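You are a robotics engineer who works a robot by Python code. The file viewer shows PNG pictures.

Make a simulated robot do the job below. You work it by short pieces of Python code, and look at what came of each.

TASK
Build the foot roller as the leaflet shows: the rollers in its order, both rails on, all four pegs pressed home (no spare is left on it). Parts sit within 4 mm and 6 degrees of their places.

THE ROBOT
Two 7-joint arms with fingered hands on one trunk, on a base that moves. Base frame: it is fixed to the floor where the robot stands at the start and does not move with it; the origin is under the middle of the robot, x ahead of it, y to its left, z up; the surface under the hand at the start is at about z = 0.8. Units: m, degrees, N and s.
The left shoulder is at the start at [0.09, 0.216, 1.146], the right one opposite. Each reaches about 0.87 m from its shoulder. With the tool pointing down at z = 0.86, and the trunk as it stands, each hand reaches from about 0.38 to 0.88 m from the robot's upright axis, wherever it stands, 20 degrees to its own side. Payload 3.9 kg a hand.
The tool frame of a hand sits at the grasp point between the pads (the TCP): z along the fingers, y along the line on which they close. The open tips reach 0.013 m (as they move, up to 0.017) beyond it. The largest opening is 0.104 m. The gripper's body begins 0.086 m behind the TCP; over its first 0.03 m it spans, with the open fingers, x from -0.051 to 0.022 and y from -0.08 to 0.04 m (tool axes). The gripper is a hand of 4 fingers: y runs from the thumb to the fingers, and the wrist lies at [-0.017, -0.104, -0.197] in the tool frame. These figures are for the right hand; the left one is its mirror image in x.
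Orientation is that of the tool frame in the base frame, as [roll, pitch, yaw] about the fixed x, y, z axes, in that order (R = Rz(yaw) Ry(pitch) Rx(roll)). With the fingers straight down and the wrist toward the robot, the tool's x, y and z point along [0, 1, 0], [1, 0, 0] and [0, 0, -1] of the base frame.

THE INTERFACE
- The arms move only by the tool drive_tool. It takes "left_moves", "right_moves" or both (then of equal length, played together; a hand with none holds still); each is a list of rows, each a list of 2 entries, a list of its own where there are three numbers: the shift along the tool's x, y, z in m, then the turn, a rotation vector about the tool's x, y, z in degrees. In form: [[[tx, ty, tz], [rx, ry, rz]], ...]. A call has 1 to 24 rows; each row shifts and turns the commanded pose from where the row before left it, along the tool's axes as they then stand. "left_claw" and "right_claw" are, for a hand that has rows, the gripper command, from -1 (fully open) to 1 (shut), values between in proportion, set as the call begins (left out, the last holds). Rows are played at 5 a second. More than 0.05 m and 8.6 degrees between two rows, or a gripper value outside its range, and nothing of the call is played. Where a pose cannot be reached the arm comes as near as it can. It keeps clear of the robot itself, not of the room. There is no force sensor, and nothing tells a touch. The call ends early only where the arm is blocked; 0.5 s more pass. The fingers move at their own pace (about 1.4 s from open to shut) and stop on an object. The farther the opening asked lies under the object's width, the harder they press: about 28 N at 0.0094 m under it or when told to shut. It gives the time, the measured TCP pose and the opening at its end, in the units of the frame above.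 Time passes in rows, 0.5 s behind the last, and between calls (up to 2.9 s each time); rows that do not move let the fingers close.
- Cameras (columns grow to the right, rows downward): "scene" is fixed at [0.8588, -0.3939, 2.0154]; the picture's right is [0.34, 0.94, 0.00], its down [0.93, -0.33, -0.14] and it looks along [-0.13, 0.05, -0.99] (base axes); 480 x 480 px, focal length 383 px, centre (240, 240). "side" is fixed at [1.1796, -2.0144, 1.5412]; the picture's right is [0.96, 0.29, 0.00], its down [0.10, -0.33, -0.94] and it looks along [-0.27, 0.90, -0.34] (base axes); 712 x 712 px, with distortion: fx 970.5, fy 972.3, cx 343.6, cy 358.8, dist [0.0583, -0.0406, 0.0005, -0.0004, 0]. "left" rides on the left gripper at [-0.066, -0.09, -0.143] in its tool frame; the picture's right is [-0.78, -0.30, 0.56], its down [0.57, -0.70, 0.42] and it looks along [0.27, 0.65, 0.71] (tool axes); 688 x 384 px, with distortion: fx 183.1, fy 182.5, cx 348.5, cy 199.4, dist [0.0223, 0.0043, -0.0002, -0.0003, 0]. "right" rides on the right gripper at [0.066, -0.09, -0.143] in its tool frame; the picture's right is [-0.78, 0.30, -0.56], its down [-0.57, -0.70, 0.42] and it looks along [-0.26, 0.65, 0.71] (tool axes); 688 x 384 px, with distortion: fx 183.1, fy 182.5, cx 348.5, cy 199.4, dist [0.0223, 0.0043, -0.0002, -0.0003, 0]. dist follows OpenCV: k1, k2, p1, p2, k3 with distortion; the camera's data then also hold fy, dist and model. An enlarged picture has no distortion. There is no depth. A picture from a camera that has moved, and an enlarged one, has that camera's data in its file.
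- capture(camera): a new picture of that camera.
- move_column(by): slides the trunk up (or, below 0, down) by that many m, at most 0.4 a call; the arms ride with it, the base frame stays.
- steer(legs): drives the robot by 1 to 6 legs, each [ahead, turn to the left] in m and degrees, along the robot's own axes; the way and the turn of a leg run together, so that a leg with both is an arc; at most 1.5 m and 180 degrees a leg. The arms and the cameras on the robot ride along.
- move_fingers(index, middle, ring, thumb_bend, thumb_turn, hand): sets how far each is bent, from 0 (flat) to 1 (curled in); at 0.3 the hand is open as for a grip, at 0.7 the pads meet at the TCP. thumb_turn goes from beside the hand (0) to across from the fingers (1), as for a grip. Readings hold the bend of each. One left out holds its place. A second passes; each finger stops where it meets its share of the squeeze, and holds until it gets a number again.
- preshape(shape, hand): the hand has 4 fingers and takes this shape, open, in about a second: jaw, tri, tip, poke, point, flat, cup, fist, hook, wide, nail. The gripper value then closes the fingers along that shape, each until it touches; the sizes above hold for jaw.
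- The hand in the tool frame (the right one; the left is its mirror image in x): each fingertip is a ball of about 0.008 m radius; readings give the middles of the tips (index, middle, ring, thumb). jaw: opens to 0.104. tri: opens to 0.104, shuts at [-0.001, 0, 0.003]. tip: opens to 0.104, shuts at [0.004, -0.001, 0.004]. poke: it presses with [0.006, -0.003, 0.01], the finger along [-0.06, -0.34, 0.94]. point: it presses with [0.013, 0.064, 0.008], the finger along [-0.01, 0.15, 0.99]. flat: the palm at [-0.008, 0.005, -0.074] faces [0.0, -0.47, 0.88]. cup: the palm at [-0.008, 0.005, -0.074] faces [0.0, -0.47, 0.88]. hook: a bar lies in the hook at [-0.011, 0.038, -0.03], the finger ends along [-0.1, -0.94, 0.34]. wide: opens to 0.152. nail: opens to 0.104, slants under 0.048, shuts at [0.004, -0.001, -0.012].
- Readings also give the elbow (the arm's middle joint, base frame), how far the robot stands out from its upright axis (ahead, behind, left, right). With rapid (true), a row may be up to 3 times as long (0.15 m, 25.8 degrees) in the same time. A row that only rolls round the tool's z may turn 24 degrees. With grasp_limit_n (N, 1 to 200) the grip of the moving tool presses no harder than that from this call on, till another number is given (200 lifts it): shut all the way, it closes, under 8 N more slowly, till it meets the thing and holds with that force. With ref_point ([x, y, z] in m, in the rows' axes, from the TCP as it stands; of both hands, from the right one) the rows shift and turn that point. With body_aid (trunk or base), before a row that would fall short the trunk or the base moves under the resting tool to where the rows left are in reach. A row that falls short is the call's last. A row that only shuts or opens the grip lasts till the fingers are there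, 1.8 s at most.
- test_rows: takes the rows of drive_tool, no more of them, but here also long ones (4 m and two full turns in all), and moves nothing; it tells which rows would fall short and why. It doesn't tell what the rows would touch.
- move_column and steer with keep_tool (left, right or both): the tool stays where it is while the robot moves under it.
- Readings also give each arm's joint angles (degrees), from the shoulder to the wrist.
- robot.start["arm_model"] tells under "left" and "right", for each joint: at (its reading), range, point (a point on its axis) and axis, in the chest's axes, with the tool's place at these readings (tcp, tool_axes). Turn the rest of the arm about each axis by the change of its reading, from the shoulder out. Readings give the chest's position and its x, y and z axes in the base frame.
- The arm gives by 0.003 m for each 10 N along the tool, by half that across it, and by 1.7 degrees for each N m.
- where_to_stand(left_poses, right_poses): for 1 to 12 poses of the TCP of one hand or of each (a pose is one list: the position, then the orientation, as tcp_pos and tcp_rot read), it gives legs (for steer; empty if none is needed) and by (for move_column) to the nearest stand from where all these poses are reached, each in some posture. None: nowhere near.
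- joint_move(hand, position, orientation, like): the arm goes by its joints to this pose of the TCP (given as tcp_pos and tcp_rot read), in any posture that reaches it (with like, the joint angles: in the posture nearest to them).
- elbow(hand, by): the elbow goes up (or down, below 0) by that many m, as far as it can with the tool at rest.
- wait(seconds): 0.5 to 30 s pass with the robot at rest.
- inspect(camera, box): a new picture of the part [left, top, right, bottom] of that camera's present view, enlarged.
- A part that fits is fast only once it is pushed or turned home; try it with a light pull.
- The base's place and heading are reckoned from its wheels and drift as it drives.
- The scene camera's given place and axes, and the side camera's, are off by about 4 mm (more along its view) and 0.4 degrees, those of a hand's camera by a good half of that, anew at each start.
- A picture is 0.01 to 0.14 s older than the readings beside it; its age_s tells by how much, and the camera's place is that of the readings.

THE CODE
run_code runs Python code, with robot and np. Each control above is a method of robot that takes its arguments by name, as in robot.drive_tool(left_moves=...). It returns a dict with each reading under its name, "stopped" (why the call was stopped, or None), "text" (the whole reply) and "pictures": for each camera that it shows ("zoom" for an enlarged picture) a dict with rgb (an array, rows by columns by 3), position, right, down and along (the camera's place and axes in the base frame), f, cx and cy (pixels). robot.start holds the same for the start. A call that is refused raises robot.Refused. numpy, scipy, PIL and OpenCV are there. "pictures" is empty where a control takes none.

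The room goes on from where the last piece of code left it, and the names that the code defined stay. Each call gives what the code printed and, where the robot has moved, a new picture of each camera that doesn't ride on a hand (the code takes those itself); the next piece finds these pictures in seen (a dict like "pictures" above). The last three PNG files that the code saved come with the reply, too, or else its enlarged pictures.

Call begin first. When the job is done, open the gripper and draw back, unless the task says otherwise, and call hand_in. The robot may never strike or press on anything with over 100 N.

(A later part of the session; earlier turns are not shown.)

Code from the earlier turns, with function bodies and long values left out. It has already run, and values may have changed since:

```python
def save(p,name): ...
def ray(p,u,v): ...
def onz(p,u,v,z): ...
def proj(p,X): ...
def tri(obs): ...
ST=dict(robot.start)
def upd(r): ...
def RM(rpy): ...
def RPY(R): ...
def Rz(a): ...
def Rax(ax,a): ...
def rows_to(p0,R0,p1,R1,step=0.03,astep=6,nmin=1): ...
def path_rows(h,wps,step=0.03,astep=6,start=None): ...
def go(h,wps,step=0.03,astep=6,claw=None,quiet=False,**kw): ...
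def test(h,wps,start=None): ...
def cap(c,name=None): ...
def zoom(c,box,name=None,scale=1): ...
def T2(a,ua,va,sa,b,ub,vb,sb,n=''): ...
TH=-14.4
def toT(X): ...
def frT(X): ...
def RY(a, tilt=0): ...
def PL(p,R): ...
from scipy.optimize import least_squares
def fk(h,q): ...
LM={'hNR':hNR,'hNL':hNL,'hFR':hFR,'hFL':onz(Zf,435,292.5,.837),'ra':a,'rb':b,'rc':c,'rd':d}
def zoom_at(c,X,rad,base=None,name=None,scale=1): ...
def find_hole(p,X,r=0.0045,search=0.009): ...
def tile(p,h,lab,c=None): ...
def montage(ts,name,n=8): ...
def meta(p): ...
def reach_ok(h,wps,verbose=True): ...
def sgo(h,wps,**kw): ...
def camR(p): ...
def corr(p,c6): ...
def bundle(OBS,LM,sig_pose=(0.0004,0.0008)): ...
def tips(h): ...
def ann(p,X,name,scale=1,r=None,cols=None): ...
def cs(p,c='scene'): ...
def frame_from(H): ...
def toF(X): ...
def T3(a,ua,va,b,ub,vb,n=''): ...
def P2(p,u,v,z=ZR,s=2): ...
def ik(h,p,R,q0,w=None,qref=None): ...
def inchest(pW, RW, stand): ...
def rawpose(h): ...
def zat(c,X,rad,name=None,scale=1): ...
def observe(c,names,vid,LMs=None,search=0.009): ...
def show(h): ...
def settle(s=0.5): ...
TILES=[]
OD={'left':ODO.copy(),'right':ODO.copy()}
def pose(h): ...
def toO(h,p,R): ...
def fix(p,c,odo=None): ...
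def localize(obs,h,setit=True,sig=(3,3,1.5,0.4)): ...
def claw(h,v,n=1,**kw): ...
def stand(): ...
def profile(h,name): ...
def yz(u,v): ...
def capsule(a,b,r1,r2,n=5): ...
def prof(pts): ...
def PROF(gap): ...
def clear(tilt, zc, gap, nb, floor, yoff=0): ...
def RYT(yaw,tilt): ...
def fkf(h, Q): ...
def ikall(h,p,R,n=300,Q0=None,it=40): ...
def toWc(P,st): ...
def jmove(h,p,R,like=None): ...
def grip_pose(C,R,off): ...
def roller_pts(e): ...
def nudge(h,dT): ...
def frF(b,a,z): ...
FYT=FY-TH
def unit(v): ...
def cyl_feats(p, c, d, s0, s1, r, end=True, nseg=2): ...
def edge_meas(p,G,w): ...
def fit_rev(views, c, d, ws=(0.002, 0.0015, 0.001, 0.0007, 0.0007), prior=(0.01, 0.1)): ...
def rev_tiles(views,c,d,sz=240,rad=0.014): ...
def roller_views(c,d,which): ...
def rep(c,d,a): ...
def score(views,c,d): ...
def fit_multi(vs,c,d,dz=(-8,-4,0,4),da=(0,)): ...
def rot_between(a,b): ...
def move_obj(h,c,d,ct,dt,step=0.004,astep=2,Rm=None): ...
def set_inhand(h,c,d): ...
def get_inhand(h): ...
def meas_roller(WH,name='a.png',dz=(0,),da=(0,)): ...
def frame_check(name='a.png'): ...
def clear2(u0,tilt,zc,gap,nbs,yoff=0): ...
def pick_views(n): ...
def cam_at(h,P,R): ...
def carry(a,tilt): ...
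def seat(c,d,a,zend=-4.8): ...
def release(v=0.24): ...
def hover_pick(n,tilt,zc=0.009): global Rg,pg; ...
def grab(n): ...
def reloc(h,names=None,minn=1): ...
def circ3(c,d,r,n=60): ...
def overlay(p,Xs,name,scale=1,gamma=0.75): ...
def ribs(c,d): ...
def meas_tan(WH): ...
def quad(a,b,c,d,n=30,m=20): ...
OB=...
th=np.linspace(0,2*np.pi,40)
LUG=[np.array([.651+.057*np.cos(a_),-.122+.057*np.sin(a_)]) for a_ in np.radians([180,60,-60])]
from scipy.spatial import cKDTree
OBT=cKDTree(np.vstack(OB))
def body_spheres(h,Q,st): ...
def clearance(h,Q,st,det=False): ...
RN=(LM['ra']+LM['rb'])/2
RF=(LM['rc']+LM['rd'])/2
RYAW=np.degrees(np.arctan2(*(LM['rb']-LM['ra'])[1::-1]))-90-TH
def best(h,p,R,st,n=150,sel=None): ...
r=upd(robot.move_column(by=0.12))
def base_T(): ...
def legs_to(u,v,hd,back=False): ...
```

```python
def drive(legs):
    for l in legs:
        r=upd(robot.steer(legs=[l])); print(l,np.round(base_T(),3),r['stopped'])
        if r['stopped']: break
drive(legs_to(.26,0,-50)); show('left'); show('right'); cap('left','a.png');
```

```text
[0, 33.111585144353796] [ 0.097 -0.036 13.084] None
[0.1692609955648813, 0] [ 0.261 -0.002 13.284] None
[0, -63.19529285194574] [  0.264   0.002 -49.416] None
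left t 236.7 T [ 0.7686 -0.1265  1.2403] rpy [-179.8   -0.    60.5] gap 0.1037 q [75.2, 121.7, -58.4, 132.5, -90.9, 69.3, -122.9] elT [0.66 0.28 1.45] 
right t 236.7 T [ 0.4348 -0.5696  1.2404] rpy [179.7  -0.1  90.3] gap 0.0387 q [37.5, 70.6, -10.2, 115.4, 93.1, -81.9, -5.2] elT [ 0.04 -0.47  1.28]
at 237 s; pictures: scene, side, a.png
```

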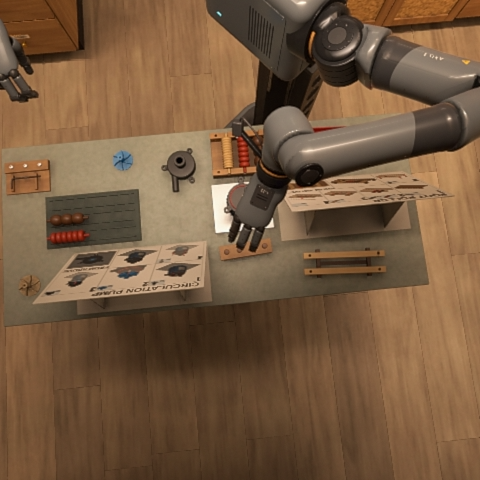

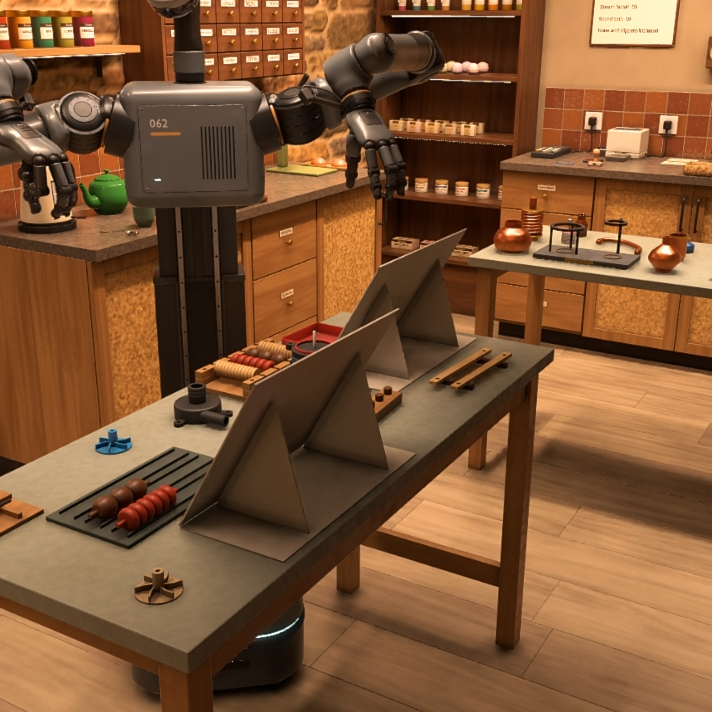

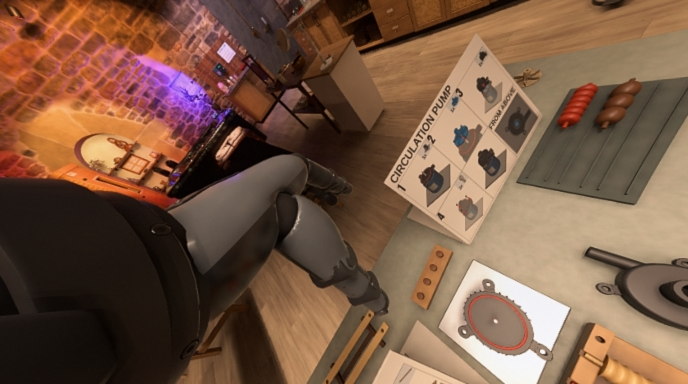

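```python
def stand():
    o=OD['left']; p=toT(Rz(o[3])@np.array(ST['chest position'])+o[:3]); return (p[0],p[1],ST['robot x, y, heading'][2]+o[3]-TH,p[2])
def clr(h): print('  clearance',clearance(h,np.array(ST[h+'_joint angles']),stand(),True))
upd(robot.preshape(shape='tri',hand='left')); claw('left',0.48)
w=[(frT([.84,-.08,1.22]),RY(30)),(frT([.87,.05,1.20]),RY(100)),(frT([.86,.15,1.16]),RY(180+RYAW))]
print(reach_ok('left',w+[(RN+[0,0,.1],RY(180+RYAW)),(RN,RY(180+RYAW)),(RF,RY(180+RYAW))]))
for x in w: sgo('left',[x]); clr('left')
cap('left','a.png');
```

```text
left claw 0.48 gap 0.0248 tips [[-8.5, 21.8, 3.8], [11.0, 20.9, 3.6], [29.4, -7.5, -55.0], [0.0, -22.2, 2.1]] [0.6, 0.6, 0.95, 0.61, 1.0] 
True
left t 242.2 T [ 0.841  -0.0803  1.221 ] rpy [-179.9   -0.2  120. ] gap 0.0264 q [69.4, 104.7, -55.4, 118.6, -104.5, 106.5, -73.4] elT [0.72 0.23 1.42] 
  err [ 0.0009 -0.0006  0.001 ] [ 0.1658  0.1501 -0.0161]
  clearance {'upper': 277, 'fore': 296, 'wrist': 265, 'palm': 239, 'cam': 300, 'thumb': 228, 'fing': 221}
left hand would fall short: row 1 (row 1: joint 3, 6 at its end (1 is at the shoulder); short by 0.031 m and 16.0 degrees; another posture of the arm reaches the last pose; with body_aid the robot looks for a place from which the rows are in reach)
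left fingertips at the last pose, as now bent (base frame): [[0.867, -0.143, 1.195], [0.847, -0.142, 1.195], [0.825, -0.168, 1.253], [0.854, -0.185, 1.196]]
Traceback (most recent call last):
  File "code63", line 8, in <module>
    for x in w: sgo('left',[x]); clr('left')
                ~~~^^^^^^^^^^^^
  File "code14", line 11, in sgo
    if not reach_ok(h,wps): raise RuntimeError('not in reach')
                            ^^^^^^^^^^^^^^^^^^^^^^^^^^^^^^^^^^
RuntimeError: not in reach
at 242 s; pictures: scene, side
```

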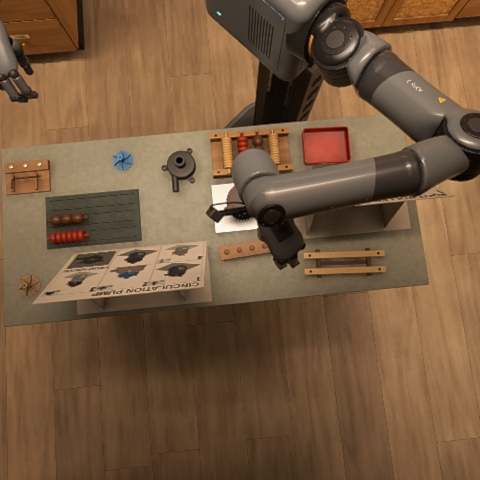

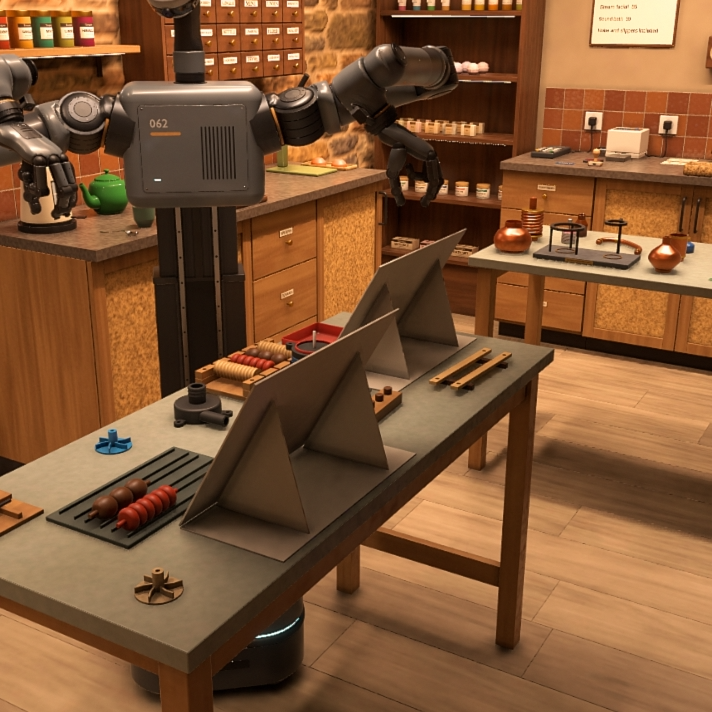

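```python
r=upd(robot.elbow(hand='left',by=0.10)); show('left'); clr('left')
for t in(0,-15,-25):
    w=[(frT([.87,.05,1.18]),RYT(100,t)),(frT([.86,.15,1.16]),RYT(180+RYAW,t/2))]
    ok=reach_ok('left',w,False); print(t,ok)
    if ok: break
if ok: sgo('left',w); clr('left'); cap('left','a.png')
```

```text
left t 244.5 T [ 0.8405 -0.0801  1.2214] rpy [180.   -0.1 119.7] gap 0.0264 q [150.5, 101.8, -143.2, 117.4, -102.5, 98.1, -71.3] elT [0.71 0.22 1.47] 
  clearance {'upper': 316, 'fore': 315, 'wrist': 265, 'palm': 239, 'cam': 300, 'thumb': 228, 'fing': 221}
0 False
-15 True
left t 250.5 T [0.858  0.1511 1.1579] rpy [-172.4    0.2  -92.9] gap 0.0264 q [101.1, 128.1, -115.7, 90.3, -65.8, 108.0, 24.9] elT [0.65 0.31 1.4 ] 
  err [-0.0017  0.0016 -0.0021] [ 0.1606 -0.1556  0.4497]
  clearance {'upper': 286, 'fore': 275, 'wrist': 244, 'palm': 182, 'cam': 293, 'thumb': 207, 'fing': 134}
at 250 s; pictures: scene, side, a.png
```

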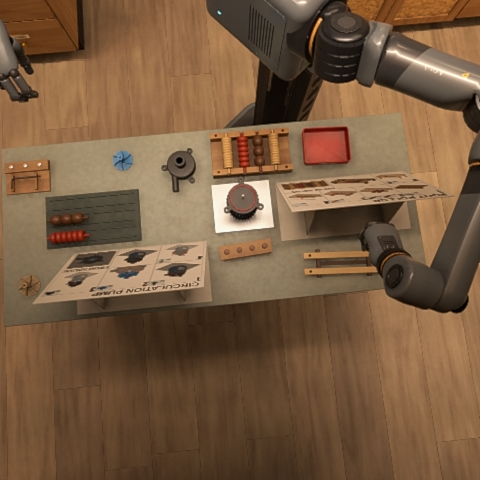

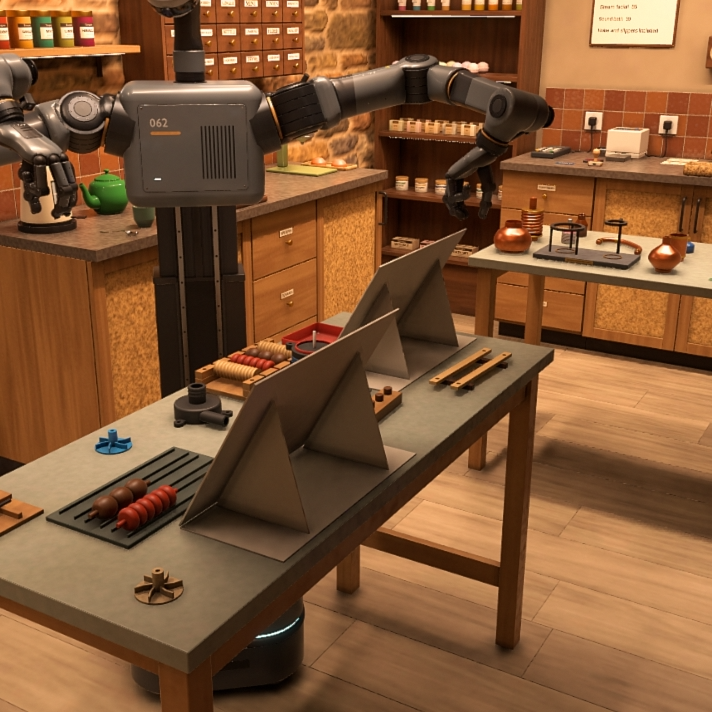

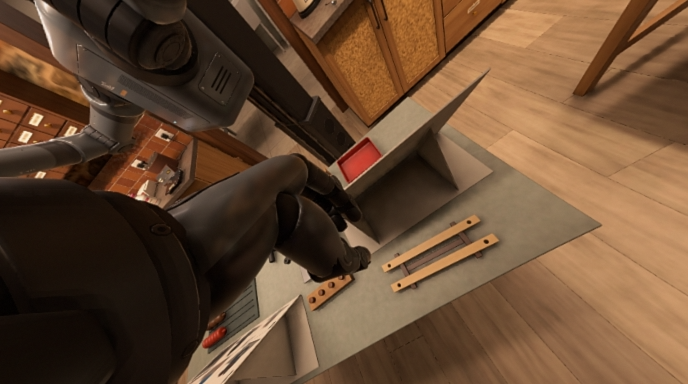

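```python
RH=['ra','rb','rc','rd']
localize(observe('left',RH,'l',search=0.02),'left',sig=(10,10,2,1))
RR=RY(180+RYAW)
for z,du in((1.07,.02),(0.98,.01),(0.90,0)):
    sgo('left',[(np.array([*(RN+frT([du,0,0]))[:2],z]),RR)],step=0.02); settle(); clr('left')
    if clearance('left',np.array(ST['left_joint angles']),stand())[0]<0.06: break
    localize(observe('left',RH,'l',search=0.01),'left')
cap('left','a.png'); zat('left',RN+frT([.025,.02,0]),0.06,'b.png',1.5); zat('side',RN+[0,0,.03],0.13,'c.png',1.2);
```

```text
left l [('ra', 9.4), ('rb', 9.4), ('rc', 9.4), ('rd', 9.4)]
left shift(T) mm [ 1.37  1.88 -0.21] yaw -0.06 rms 0.01 n 4
left t 252.1 T [0.8578 0.1809 1.071 ] rpy [179.9  -0.1 -93.3] gap 0.0264 q [89.2, 119.2, -125.6, 82.4, -56.9, 97.7, 13.0] elT [0.68 0.29 1.41] 
  err [-0.0006 -0.0007  0.001 ] [-0.0648  0.1257  0.0868]
  clearance {'upper': 284, 'fore': 235, 'wrist': 188, 'palm': 124, 'cam': 240, 'thumb': 161, 'fing': 82}
left l [('ra', 9.5), ('rb', 9.4), ('rc', 9.5), ('rd', 9.4)]
left shift(T) mm [-0.49 -0.17  0.42] yaw 0.08 rms 0.04 n 4
left t 254.1 T [0.8483 0.1832 0.98  ] rpy [179.9  -0.1 -93.2] gap 0.0264 q [79.4, 108.7, -134.0, 80.2, -46.6, 81.4, 6.8] elT [0.71 0.26 1.4 ] 
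  err [ 0.0005  0.0014 -0.    ] [-0.0649  0.1257  0.1664]
  clearance {'upper': 269, 'fore': 180, 'wrist': 136, 'palm': 77, 'cam': 191, 'thumb': 140, 'fing': 76}
left l [('ra', 9.5), ('rb', 9.5), ('rc', 9.5), ('rd', 9.5)]
left shift(T) mm [-1.13  0.97  0.02] yaw -0.07 rms 0.04 n 4
left t 256.2 T [0.8375 0.1798 0.8998] rpy [-179.9   -0.1  -93.9] gap 0.0265 q [56.4, 98.0, -122.1, 75.9, -38.5, 70.9, 2.5] elT [0.74 0.23 1.37] 
  err [-0.0012 -0.0016 -0.0002] [-0.126  -0.0642 -0.5009]
  clearance {'upper': 237, 'fore': 134, 'wrist': 120, 'palm': 85, 'cam': 172, 'thumb': 158, 'fing': 102}
left l [('ra', 9.4), ('rb', 9.5), ('rc', 9.4), ('rd', 9.5)]
left shift(T) mm [ 0.57 -2.16  0.73] yaw -0.01 rms 0.03 n 4
at 257 s; pictures: scene, side, a.png, b.png, c.png
```

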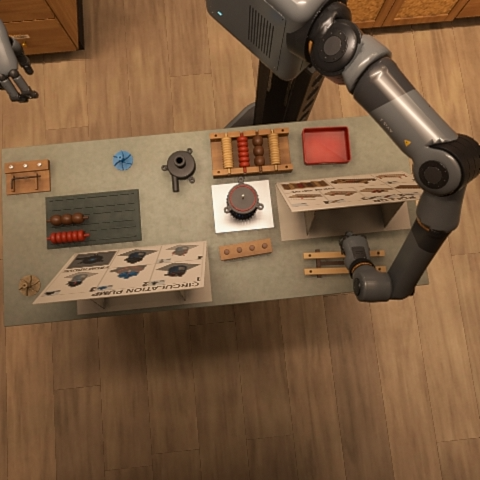

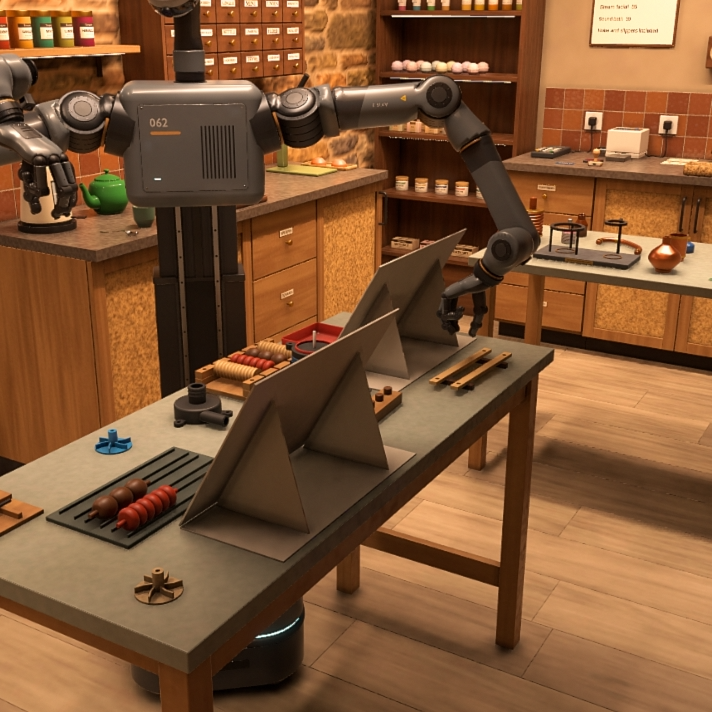

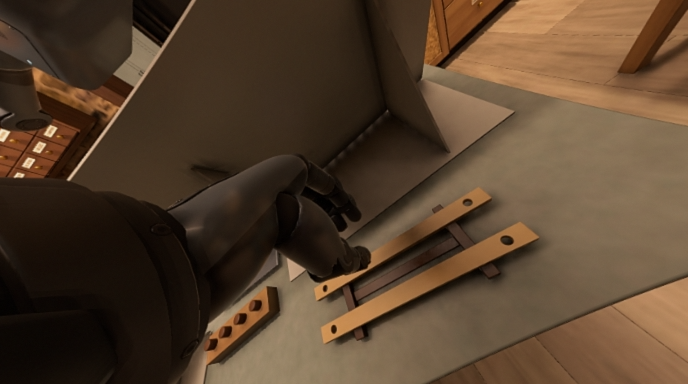

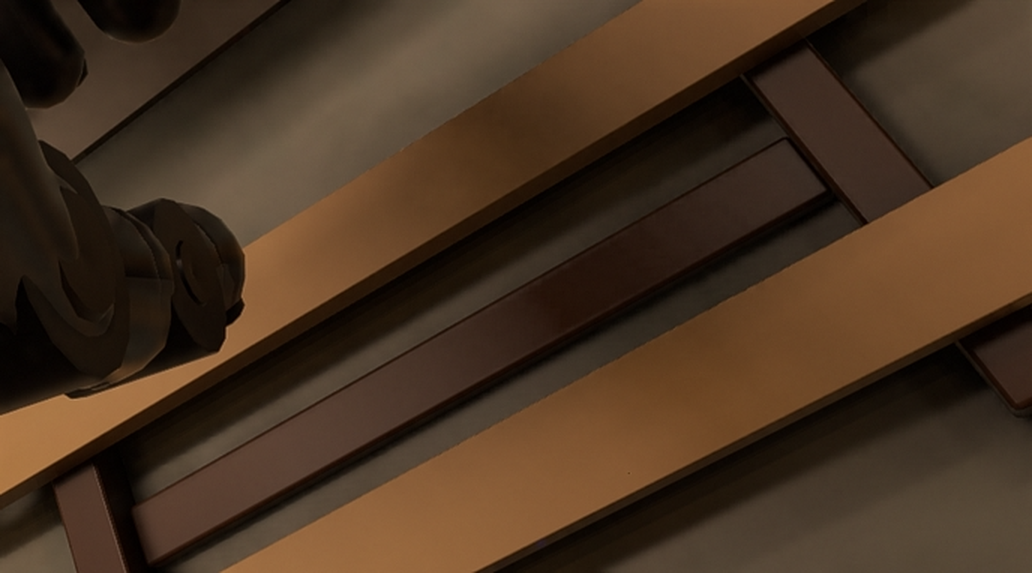

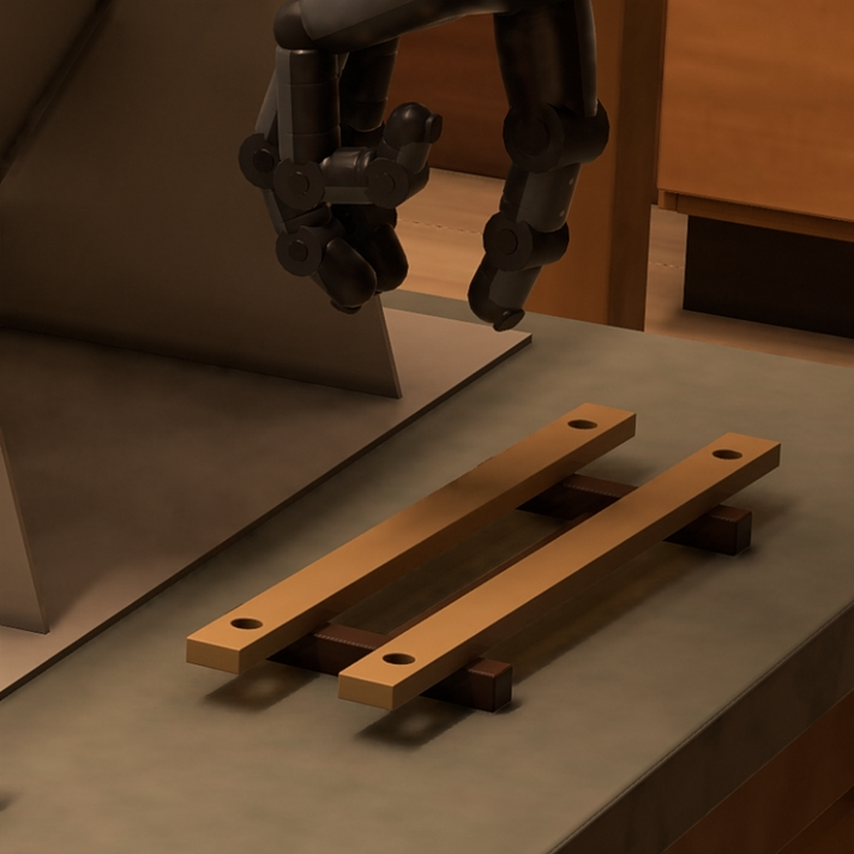

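```python
sgo('left',[(np.array([*RN[:2],.842]),RR)],step=0.012); settle(); clr('left'); reloc('left',RH)
sgo('left',[(np.array([*RN[:2],.832]),RR,0.003),(np.array([*RN[:2],.819]),RR,0.003)]); settle(); reloc('left',RH); show('left'); clr('left')
print([toT(t-RN)*1000 for t in tips('left')])
p=zat('side',RN+[0,0,.01],0.045); ann(p,tips('left'),'a.png',1.2,0.008); zat('left',RN+frT([.0,.01,0]),0.04,'b.png',1.3);
```

```text
left t 258.1 T [0.8372 0.1823 0.8409] rpy [-179.8   -0.1  -93.5] gap 0.0265 q [48.1, 88.2, -121.8, 67.4, -30.7, 66.7, -2.2] elT [0.75 0.21 1.32] 
  err [-0.0008  0.0008 -0.0011] [-0.1564 -0.1598 -0.1111]
  clearance {'upper': 198, 'fore': 107, 'wrist': 140, 'palm': 109, 'cam': 186, 'thumb': 157, 'fing': 101}
left l [('ra', 9.4), ('rb', 9.4), ('rc', 9.4), ('rd', 9.4)]
left shift(T) mm [ 0.97  0.87 -0.91] yaw 0.04 rms 0.02 n 4
left t 260.4 T [0.8402 0.1824 0.8199] rpy [179.8   0.1 -93.3] gap 0.0265 q [45.2, 83.9, -121.3, 62.9, -28.2, 66.6, -3.4] elT [0.75 0.2  1.3 ] 
  err [0.0021 0.0002 0.0009] [0.1562 0.16   0.0325]
left l [('ra', 9.4), ('rb', 9.6), ('rc', 9.4), ('rd', 9.5)]
left shift(T) mm [-1.16 -0.64  0.49] yaw 0.07 rms 0.03 n 4
left t 260.9 T [0.8391 0.182  0.8206] rpy [179.8   0.2 -93.3] gap 0.0265 q [45.2, 84.0, -121.3, 63.0, -28.2, 66.6, -3.4] elT [0.75 0.2  1.3 ] 
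  clearance {'upper': 177, 'fore': 97, 'wrist': 150, 'palm': 104, 'cam': 196, 'thumb': 152, 'fing': 98}
[array([-20.4182,  10.011 ,  -0.6592]), array([-20.6287,  -9.5092,  -0.5304]), array([  6.8705, -29.711 ,  57.9055]), array([23.0321, -0.9849,  0.8575])]
at 261 s; pictures: scene, side, a.png, b.png
```

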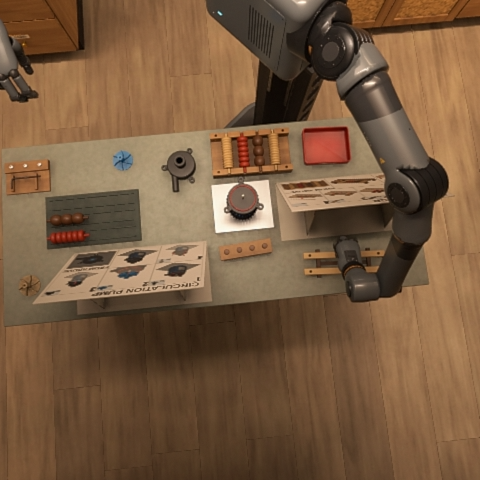

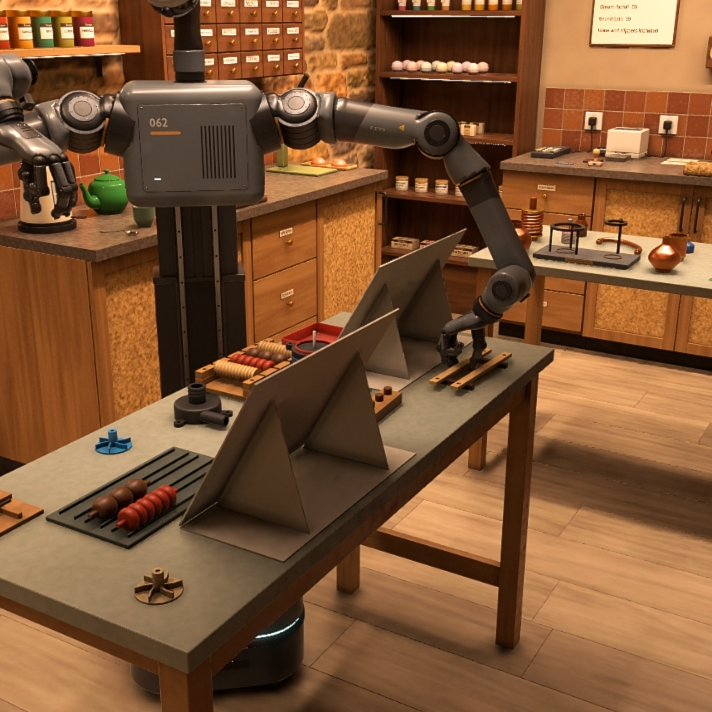

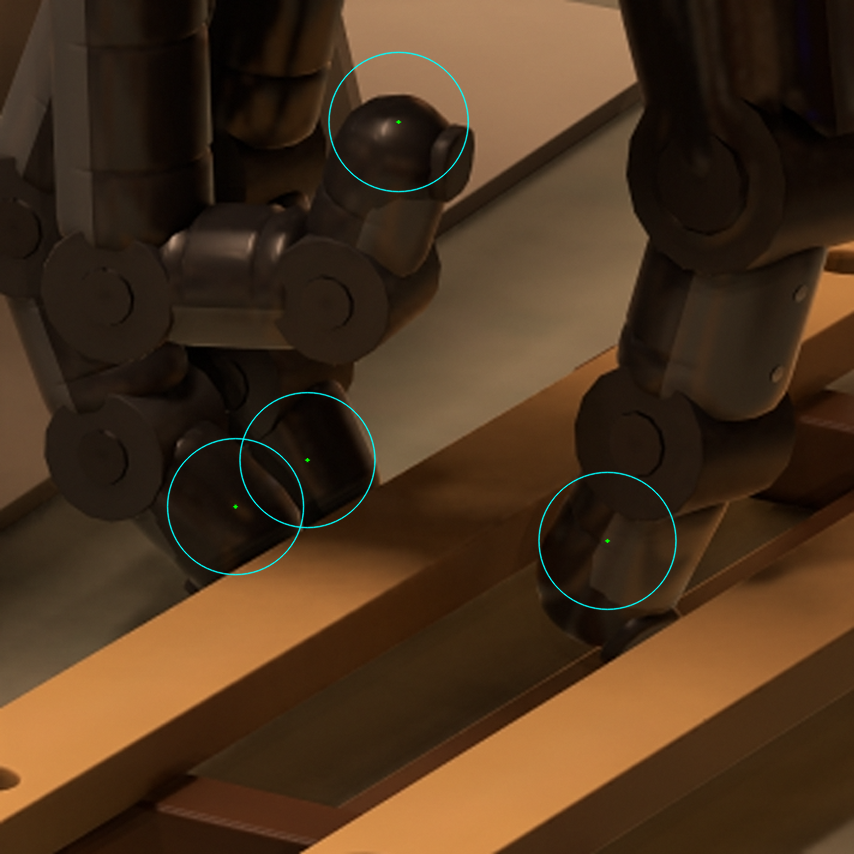

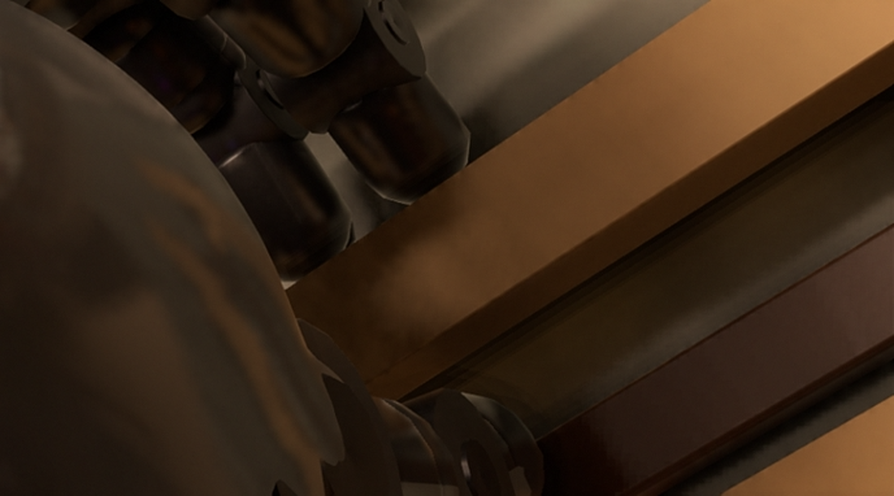

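```python
P,R=pose('left'); sgo('left',[(P+frT([-.001,0,-.0003]),None)],quiet=True)
claw('left',1,grasp_limit_n=12); settle()
p=zat('side',RN+[0,0,.01],0.045); ann(p,tips('left'),'a.png',1.0,0.008)
P,R=pose('left'); sgo('left',[(P+[0,0,.025],None)],step=0.004); settle(); reloc('left',['rc','rd']); show('left')
zat('side',RN+[0,0,.03],0.13,'b.png',1.2); cap('left','c.png');
```

```text
left claw 1 gap 0.0128 tips [[-8.0, 13.8, 4.4], [11.3, 13.9, 3.7], [30.2, -7.9, -55.9], [0.7, -15.9, 2.9]] [0.65, 0.65, 0.97, 0.65, 1.0] 
left t 264.8 T [0.8371 0.1816 0.8458] rpy [179.9   0.2 -93.3] gap 0.0127 q [48.2, 88.6, -121.0, 67.8, -31.7, 67.4, -1.3] elT [0.75 0.21 1.32] 
  err [ 0.0003 -0.0002  0.0016] [-0.0303 -0.0953 -0.0003]
left l [('rc', 9.5), ('rd', 9.5)]
left shift(T) mm [-0.83  1.08 -1.58] yaw -0.17 rms 0.02 n 2
left t 265.3 T [0.8365 0.1827 0.844 ] rpy [179.8   0.2 -93.4] gap 0.0127 q [48.2, 88.6, -121.0, 67.7, -31.6, 67.4, -1.3] elT [0.75 0.21 1.32]
at 265 s; pictures: scene, side, a.png, b.png, c.png
```

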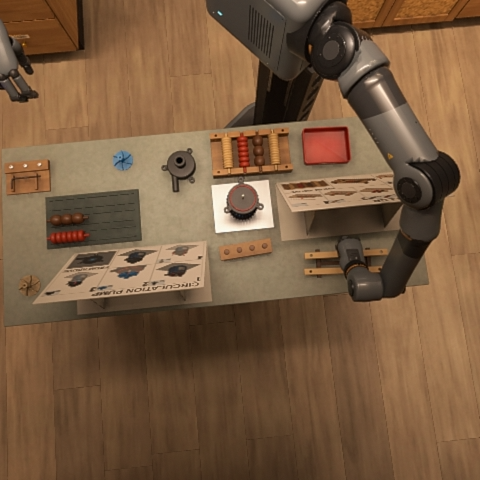

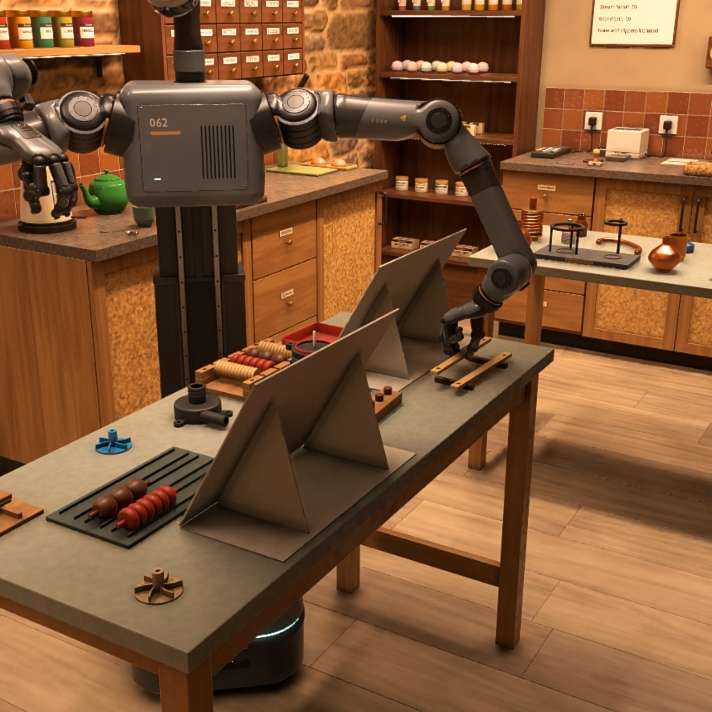

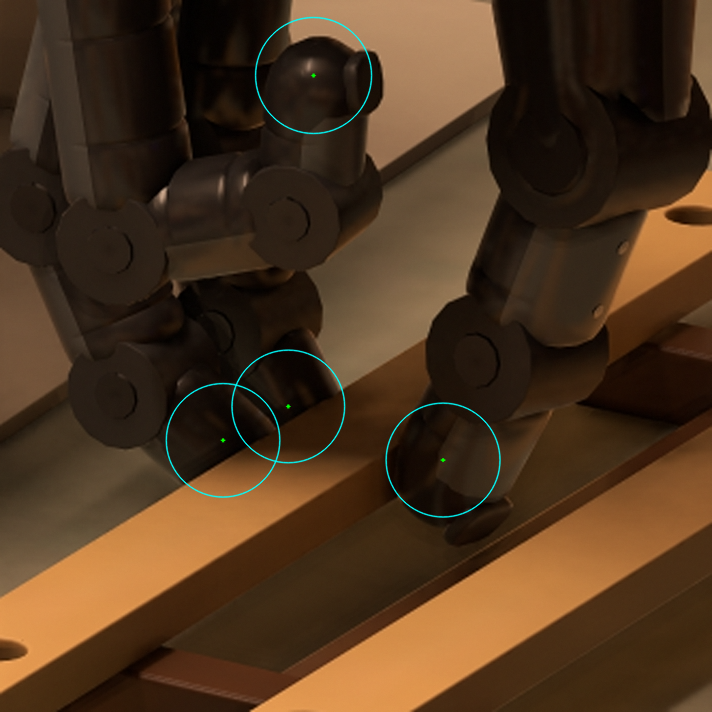

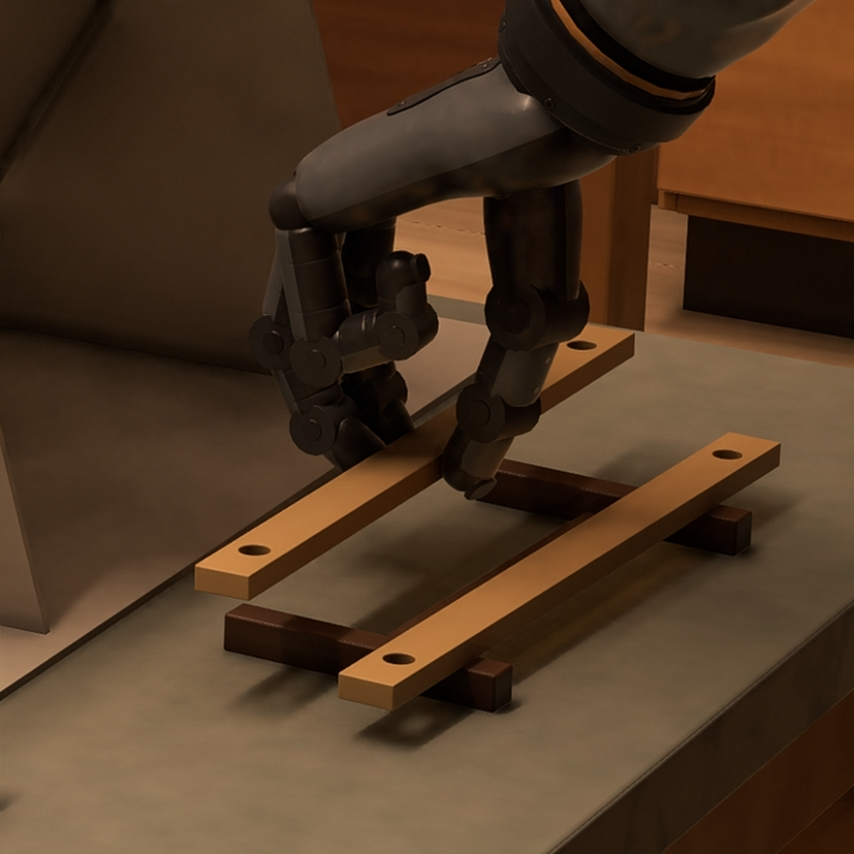

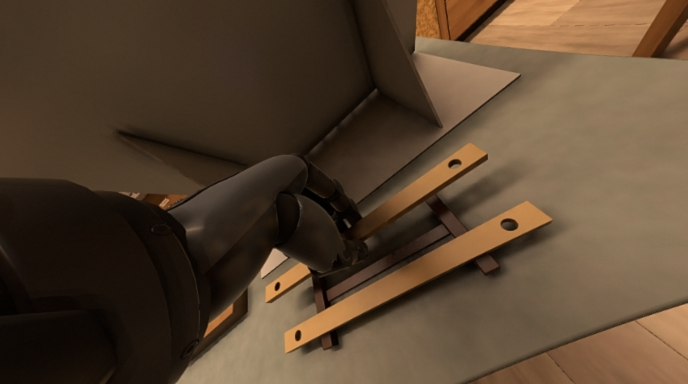

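```python
def rail_box(c,Rr,n=12):
    # Rr columns: across, along, up ; c = centre of top face
    L,Wd,Tk=.1276,.009,.008; E=[]
    C=lambda i,j,k_:c+Rr@np.array([i*Wd,j*L,-k_*Tk])
    for j in(-1,1):
        for a,b in(((-1,0),(1,0)),((1,0),(1,1)),((1,1),(-1,1)),((-1,1),(-1,0))): E+=[C(a[0],j,a[1])*(1-t)+C(b[0],j,b[1])*t for t in np.linspace(0,1,n)]
    for i in(-1,1):
        for k_ in(0,1): E+=[C(i,-1,k_)*(1-t)+C(i,1,k_)*t for t in np.linspace(0,1,100)]
    return np.array(E)
def rail_R(d,roll=0):
    d=unit(d); x=unit(np.cross(d,[0,0,1.])); return np.stack([x,d,np.cross(x,d)],1)@Rax([0,1,0],roll)
def meas_rail(H,cams=('left','scene','side'),search=0.007):
    global TILES
    TILES=[]; ob=[]
    for cam in cams: ob+=observe(cam,list(H),cam[:2],H,search)
    names=list(H); x0=np.concatenate([H[n] for n in names])
    def res(x):
        r=[]
        for o in ob:
            i=names.index(o['lm']); X=x[3*i:3*i+3]; p=fix(o['p'],o['cam']); r+=list((proj(p,X)[0]-o['uv'])/p['f']*np.linalg.norm(X-p['position'])*1000)
        r.append((np.linalg.norm(x[:3]-x[3:])-.2162)*3000); return np.array(r+list((x-x0)*20))
    s=least_squares(res,x0,x_scale=.001,loss='soft_l1',f_scale=.3); print('rail fit max res',np.abs(s.fun[:-6]).max().round(2),'n',len(ob))
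    return {n:s.x[3*i:3*i+3] for i,n in enumerate(names)}
H=meas_rail({'A':LM['ra']+[0,0,.024],'B':LM['rb']+[0,0,.024]})
P,R=pose('left'); RIN={n:R.T@(H[n]-P) for n in H}; print({n:v*1000 for n,v in RIN.items()})
c=(H['A']+H['B'])/2; d=unit(H['B']-H['A'])
overlay(zat('side',H['A']-d*.015,0.018),[rail_box(c,rail_R(d))],'a.png',1.0)
overlay(zat('left',H['B'],0.022),[rail_box(c,rail_R(d))],'b.png',1.2);
```

```text
left le [('A', 9.3), ('B', 9.4)]
scene sc [('A', 9.5), ('B', 9.5)]
side si [('A', 9.2), ('B', 9.2)]
rail fit max res 0.06 n 6
{'A': array([109.583 ,  -3.8406,   2.6026]), 'B': array([-106.5697,   -0.0895,    0.5756])}
at 265 s; pictures: a.png, b.png
```

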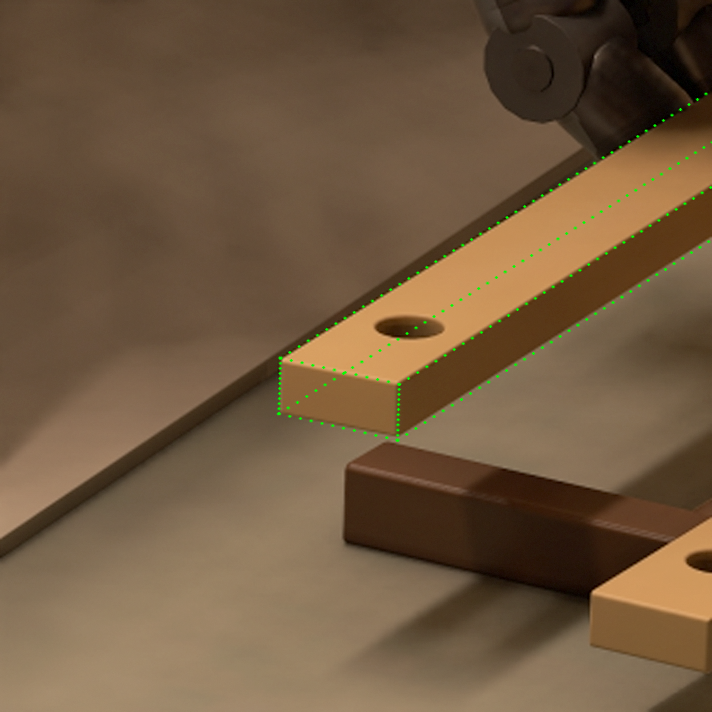

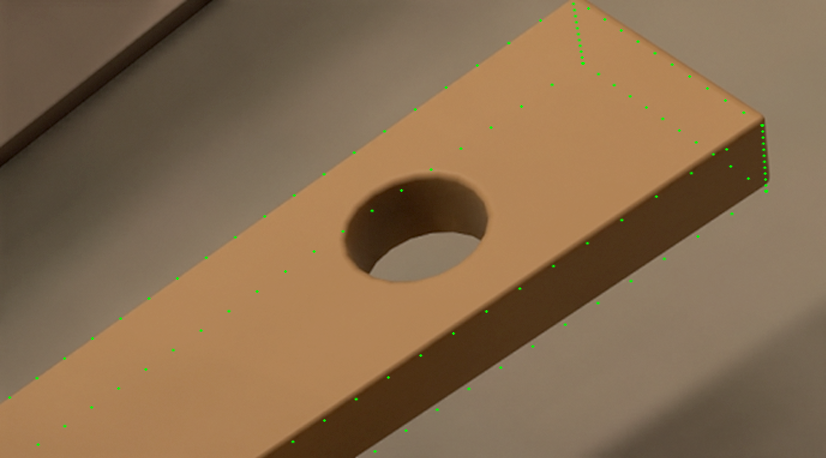

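```python
P,R=pose('left')
sgo('left',[(frT([.85,.18,.95]),RR,0.015),(frT([.86,.17,1.06]),RR,0.02),(frT([.86,.15,1.14]),RYT(180+RYAW,-5),0.02)]); clr('left')
s0=stand(); print(np.round(s0,3))
for back,cz in((0,1.32),(.1,1.32),(.2,1.32),(.2,1.25),(.28,1.25)):
    st=(s0[0]-back*np.cos(np.radians(s0[2])),s0[1]-back*np.sin(np.radians(s0[2])),s0[2],cz); print(np.round(st,2))
    for n,p,y in [('pl near',frF(-61,0,10),180),('near up',frF(-61,0,150),180),('pl far',frF(61,0,10),0),('far up',frF(61,0,150),0)]:
        print('  ',n,best('left',p,RY(y),st,sel=lambda Q:(Q[:,5]>0)&(Q[:,0]>0)&(Q[:,2]<0)))
```

```text
left t 269.4 T [0.8599 0.15   1.1389] rpy [-175.1    0.   -93.1] gap 0.0127 q [76.4, 123.4, -101.6, 88.5, -56.7, 102.2, 20.5] elT [0.66 0.3  1.43] 
  err [-0.0001  0.     -0.0011] [0.0303 0.0953 0.2333]
  clearance {'upper': 296, 'fore': 278, 'wrist': 231, 'palm': 169, 'cam': 280, 'thumb': 195, 'fing': 121}
[  0.261   0.007 -49.533   1.321]
[  0.26   0.01 -49.53   1.32]
   pl near (array([  59.,   56., -114.,  117.,  -86.,   28.,  103.]), 27, 75, array([0.76, 0.05, 1.25]))
   near up (array([   4.,   54.,  -41.,  138., -103.,   83.,  110.]), 6, 35, array([0.67, 0.21, 1.14]))
   pl far (array([  73.,   31., -122.,  124., -139.,   94.,   -4.]), 20, 35, array([ 0.72, -0.08,  1.25]))
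   far up (array([ 129.,   12., -128.,  141., -101.,   60.,   13.]), 3, 147, array([ 0.55, -0.16,  1.5 ]))
[  0.2    0.08 -49.53   1.32]
   pl near (array([  57.,   56., -104.,  105.,  -69.,   39.,   86.]), 39, 90, array([0.7 , 0.13, 1.24]))
   near up (array([ 17.,  49., -39., 121., -95.,  87., 104.]), 23, 64, array([0.63, 0.23, 1.13]))
   pl far (array([  73.,   42., -113.,  116., -139.,   87.,  -24.]), 25, 35, array([0.68, 0.04, 1.28]))
   far up (array([ 118.,   37., -131.,  131., -109.,   69.,  -15.]), 13, 147, array([ 0.61, -0.01,  1.48]))
[  0.13   0.16 -49.53   1.32]
   pl near (array([  67.,   49., -110.,   89.,  -48.,   44.,   70.]), 37, 90, array([0.63, 0.15, 1.26]))
   near up (array([ 46.,  57., -63., 103., -75.,  74.,  94.]), 41, 132, array([0.63, 0.23, 1.22]))
   pl far (array([  57.,   48.,  -88.,  103., -147.,   88.,  -50.]), 17, 35, array([0.62, 0.17, 1.23]))
   far up (array([  97.,   54., -111.,  117., -118.,   81.,  -41.]), 27, 147, array([0.62, 0.13, 1.41]))
[  0.13   0.16 -49.53   1.25]
   pl near (array([  75.,   56., -110.,   99.,  -48.,   46.,   75.]), 37, 90, array([0.64, 0.17, 1.24]))
   near up (array([ 51.,  60., -59., 108., -69.,  77.,  99.]), 36, 95, array([0.64, 0.23, 1.19]))
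   pl far (array([  56.,   54.,  -78.,  113., -144.,   96.,  -56.]), 19, 35, array([0.63, 0.2 , 1.17]))
   far up (array([ 111.,   59., -115.,  121., -107.,   80.,  -46.]), 23, 147, array([0.6 , 0.15, 1.4 ]))
[  0.08   0.22 -49.53   1.25]
   pl near (array([  74.,   48., -105.,   81.,  -42.,   57.,   69.]), 42, 90, array([0.57, 0.2 , 1.22]))
   near up (array([ 84.,  59., -98.,  93., -43.,  66.,  80.]), 49, 191, array([0.59, 0.23, 1.29]))
   pl far (array([  55.,   49.,  -70.,   98., -145.,   92.,  -68.]), 19, 35, array([0.57, 0.24, 1.16]))
   far up (array([ 106.,   56., -112.,  105., -107.,   78.,  -57.]), 35, 147, array([0.56, 0.2 , 1.38]))
at 269 s; pictures: scene, side
```

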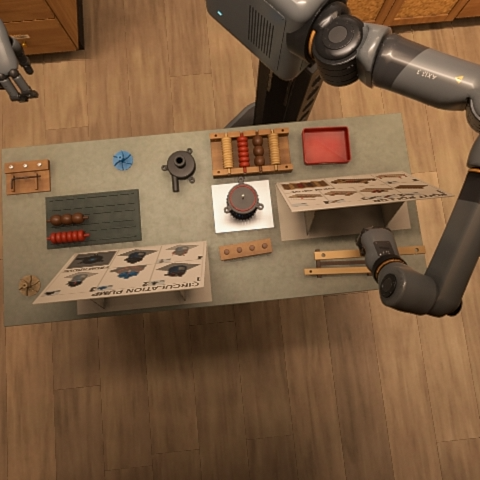

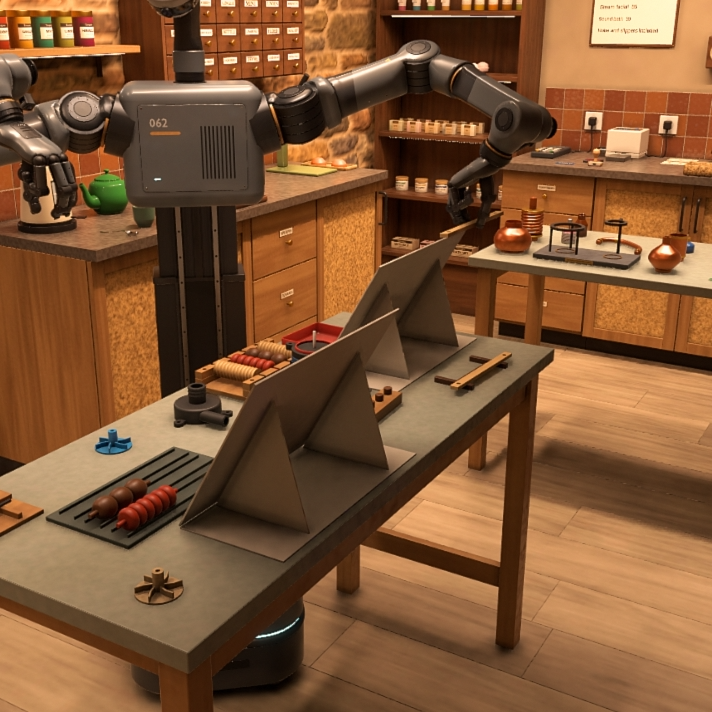

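```python
sgo('left',[(frT([.82,-.05,1.16]),RYT(180,-5),0.02)]); clr('left')
drive([[-0.2,0]]); show('left'); clr('left')
RP=RY(180+FYT)
w=[(frT([.56,-.05,1.14]),RYT(180,-5),0.02),(frT([.46,-.08,1.04]),RP,0.02),(frF(-61,0,110),RP,0.02)]
print(reach_ok('left',w+[(frF(-61,0,8),RP)]))
for x in w:
    sgo('left',[x]); clr('left')
settle(); cap('left','a.png');
```

```text
left t 272.2 T [ 0.8207 -0.0506  1.1611] rpy [-175.     0.   -89.9] gap 0.0129 q [79.5, 103.5, -91.5, 94.0, -48.6, 96.0, 51.8] elT [0.73 0.22 1.41] 
  err [ 0.0005 -0.0008  0.0011] [-0.     -0.      0.0671]
  clearance {'upper': 274, 'fore': 286, 'wrist': 233, 'palm': 175, 'cam': 270, 'thumb': 187, 'fing': 129}
[-0.2, 0] [  0.131   0.158 -49.433] None
left t 273.6 T [0.6861 0.1076 1.1629] rpy [-174.7   -0.4  -89.8] gap 0.0129 q [79.5, 103.7, -91.5, 94.1, -48.6, 95.9, 51.7] elT [0.6  0.38 1.41] 
  clearance {'upper': 314, 'fore': 254, 'wrist': 194, 'palm': 162, 'cam': 223, 'thumb': 144, 'fing': 141}
True
left t 276.4 T [ 0.5643 -0.0539  1.1375] rpy [-175.4    0.3  -89.9] gap 0.0112 q [83.0, 80.5, -89.3, 99.9, -47.2, 80.8, 76.9] elT [0.64 0.27 1.4 ] 
  err [ 0.0032 -0.0048 -0.0025] [0.3899 0.3131 0.0682]
  clearance {'upper': 280, 'fore': 246, 'wrist': 212, 'palm': 203, 'cam': 217, 'thumb': 182, 'fing': 226}
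left t 278.5 T [ 0.4597 -0.0776  1.04  ] rpy [-179.6    0.   -90.7] gap 0.0115 q [77.5, 67.9, -95.3, 105.0, -50.0, 62.7, 82.0] elT [0.65 0.22 1.35] 
  err [0.0003 0.0024 0.    ] [-0.1035 -0.3864 -0.2656]
  clearance {'upper': 239, 'fore': 203, 'wrist': 204, 'palm': 217, 'cam': 196, 'thumb': 195, 'fing': 218}
left t 280.0 T [ 0.4233 -0.0786  0.9521] rpy [179.8   0.1 -90.5] gap 0.0116 q [70.0, 58.7, -98.8, 100.8, -55.0, 53.1, 81.5] elT [0.64 0.19 1.31] 
  err [ 0.0005 -0.0003  0.0006] [ 0.1481  0.1676 -0.0654]
  clearance {'upper': 194, 'fore': 167, 'wrist': 163, 'palm': 157, 'cam': 182, 'thumb': 145, 'fing': 201}
at 280 s; pictures: scene, side, a.png
```

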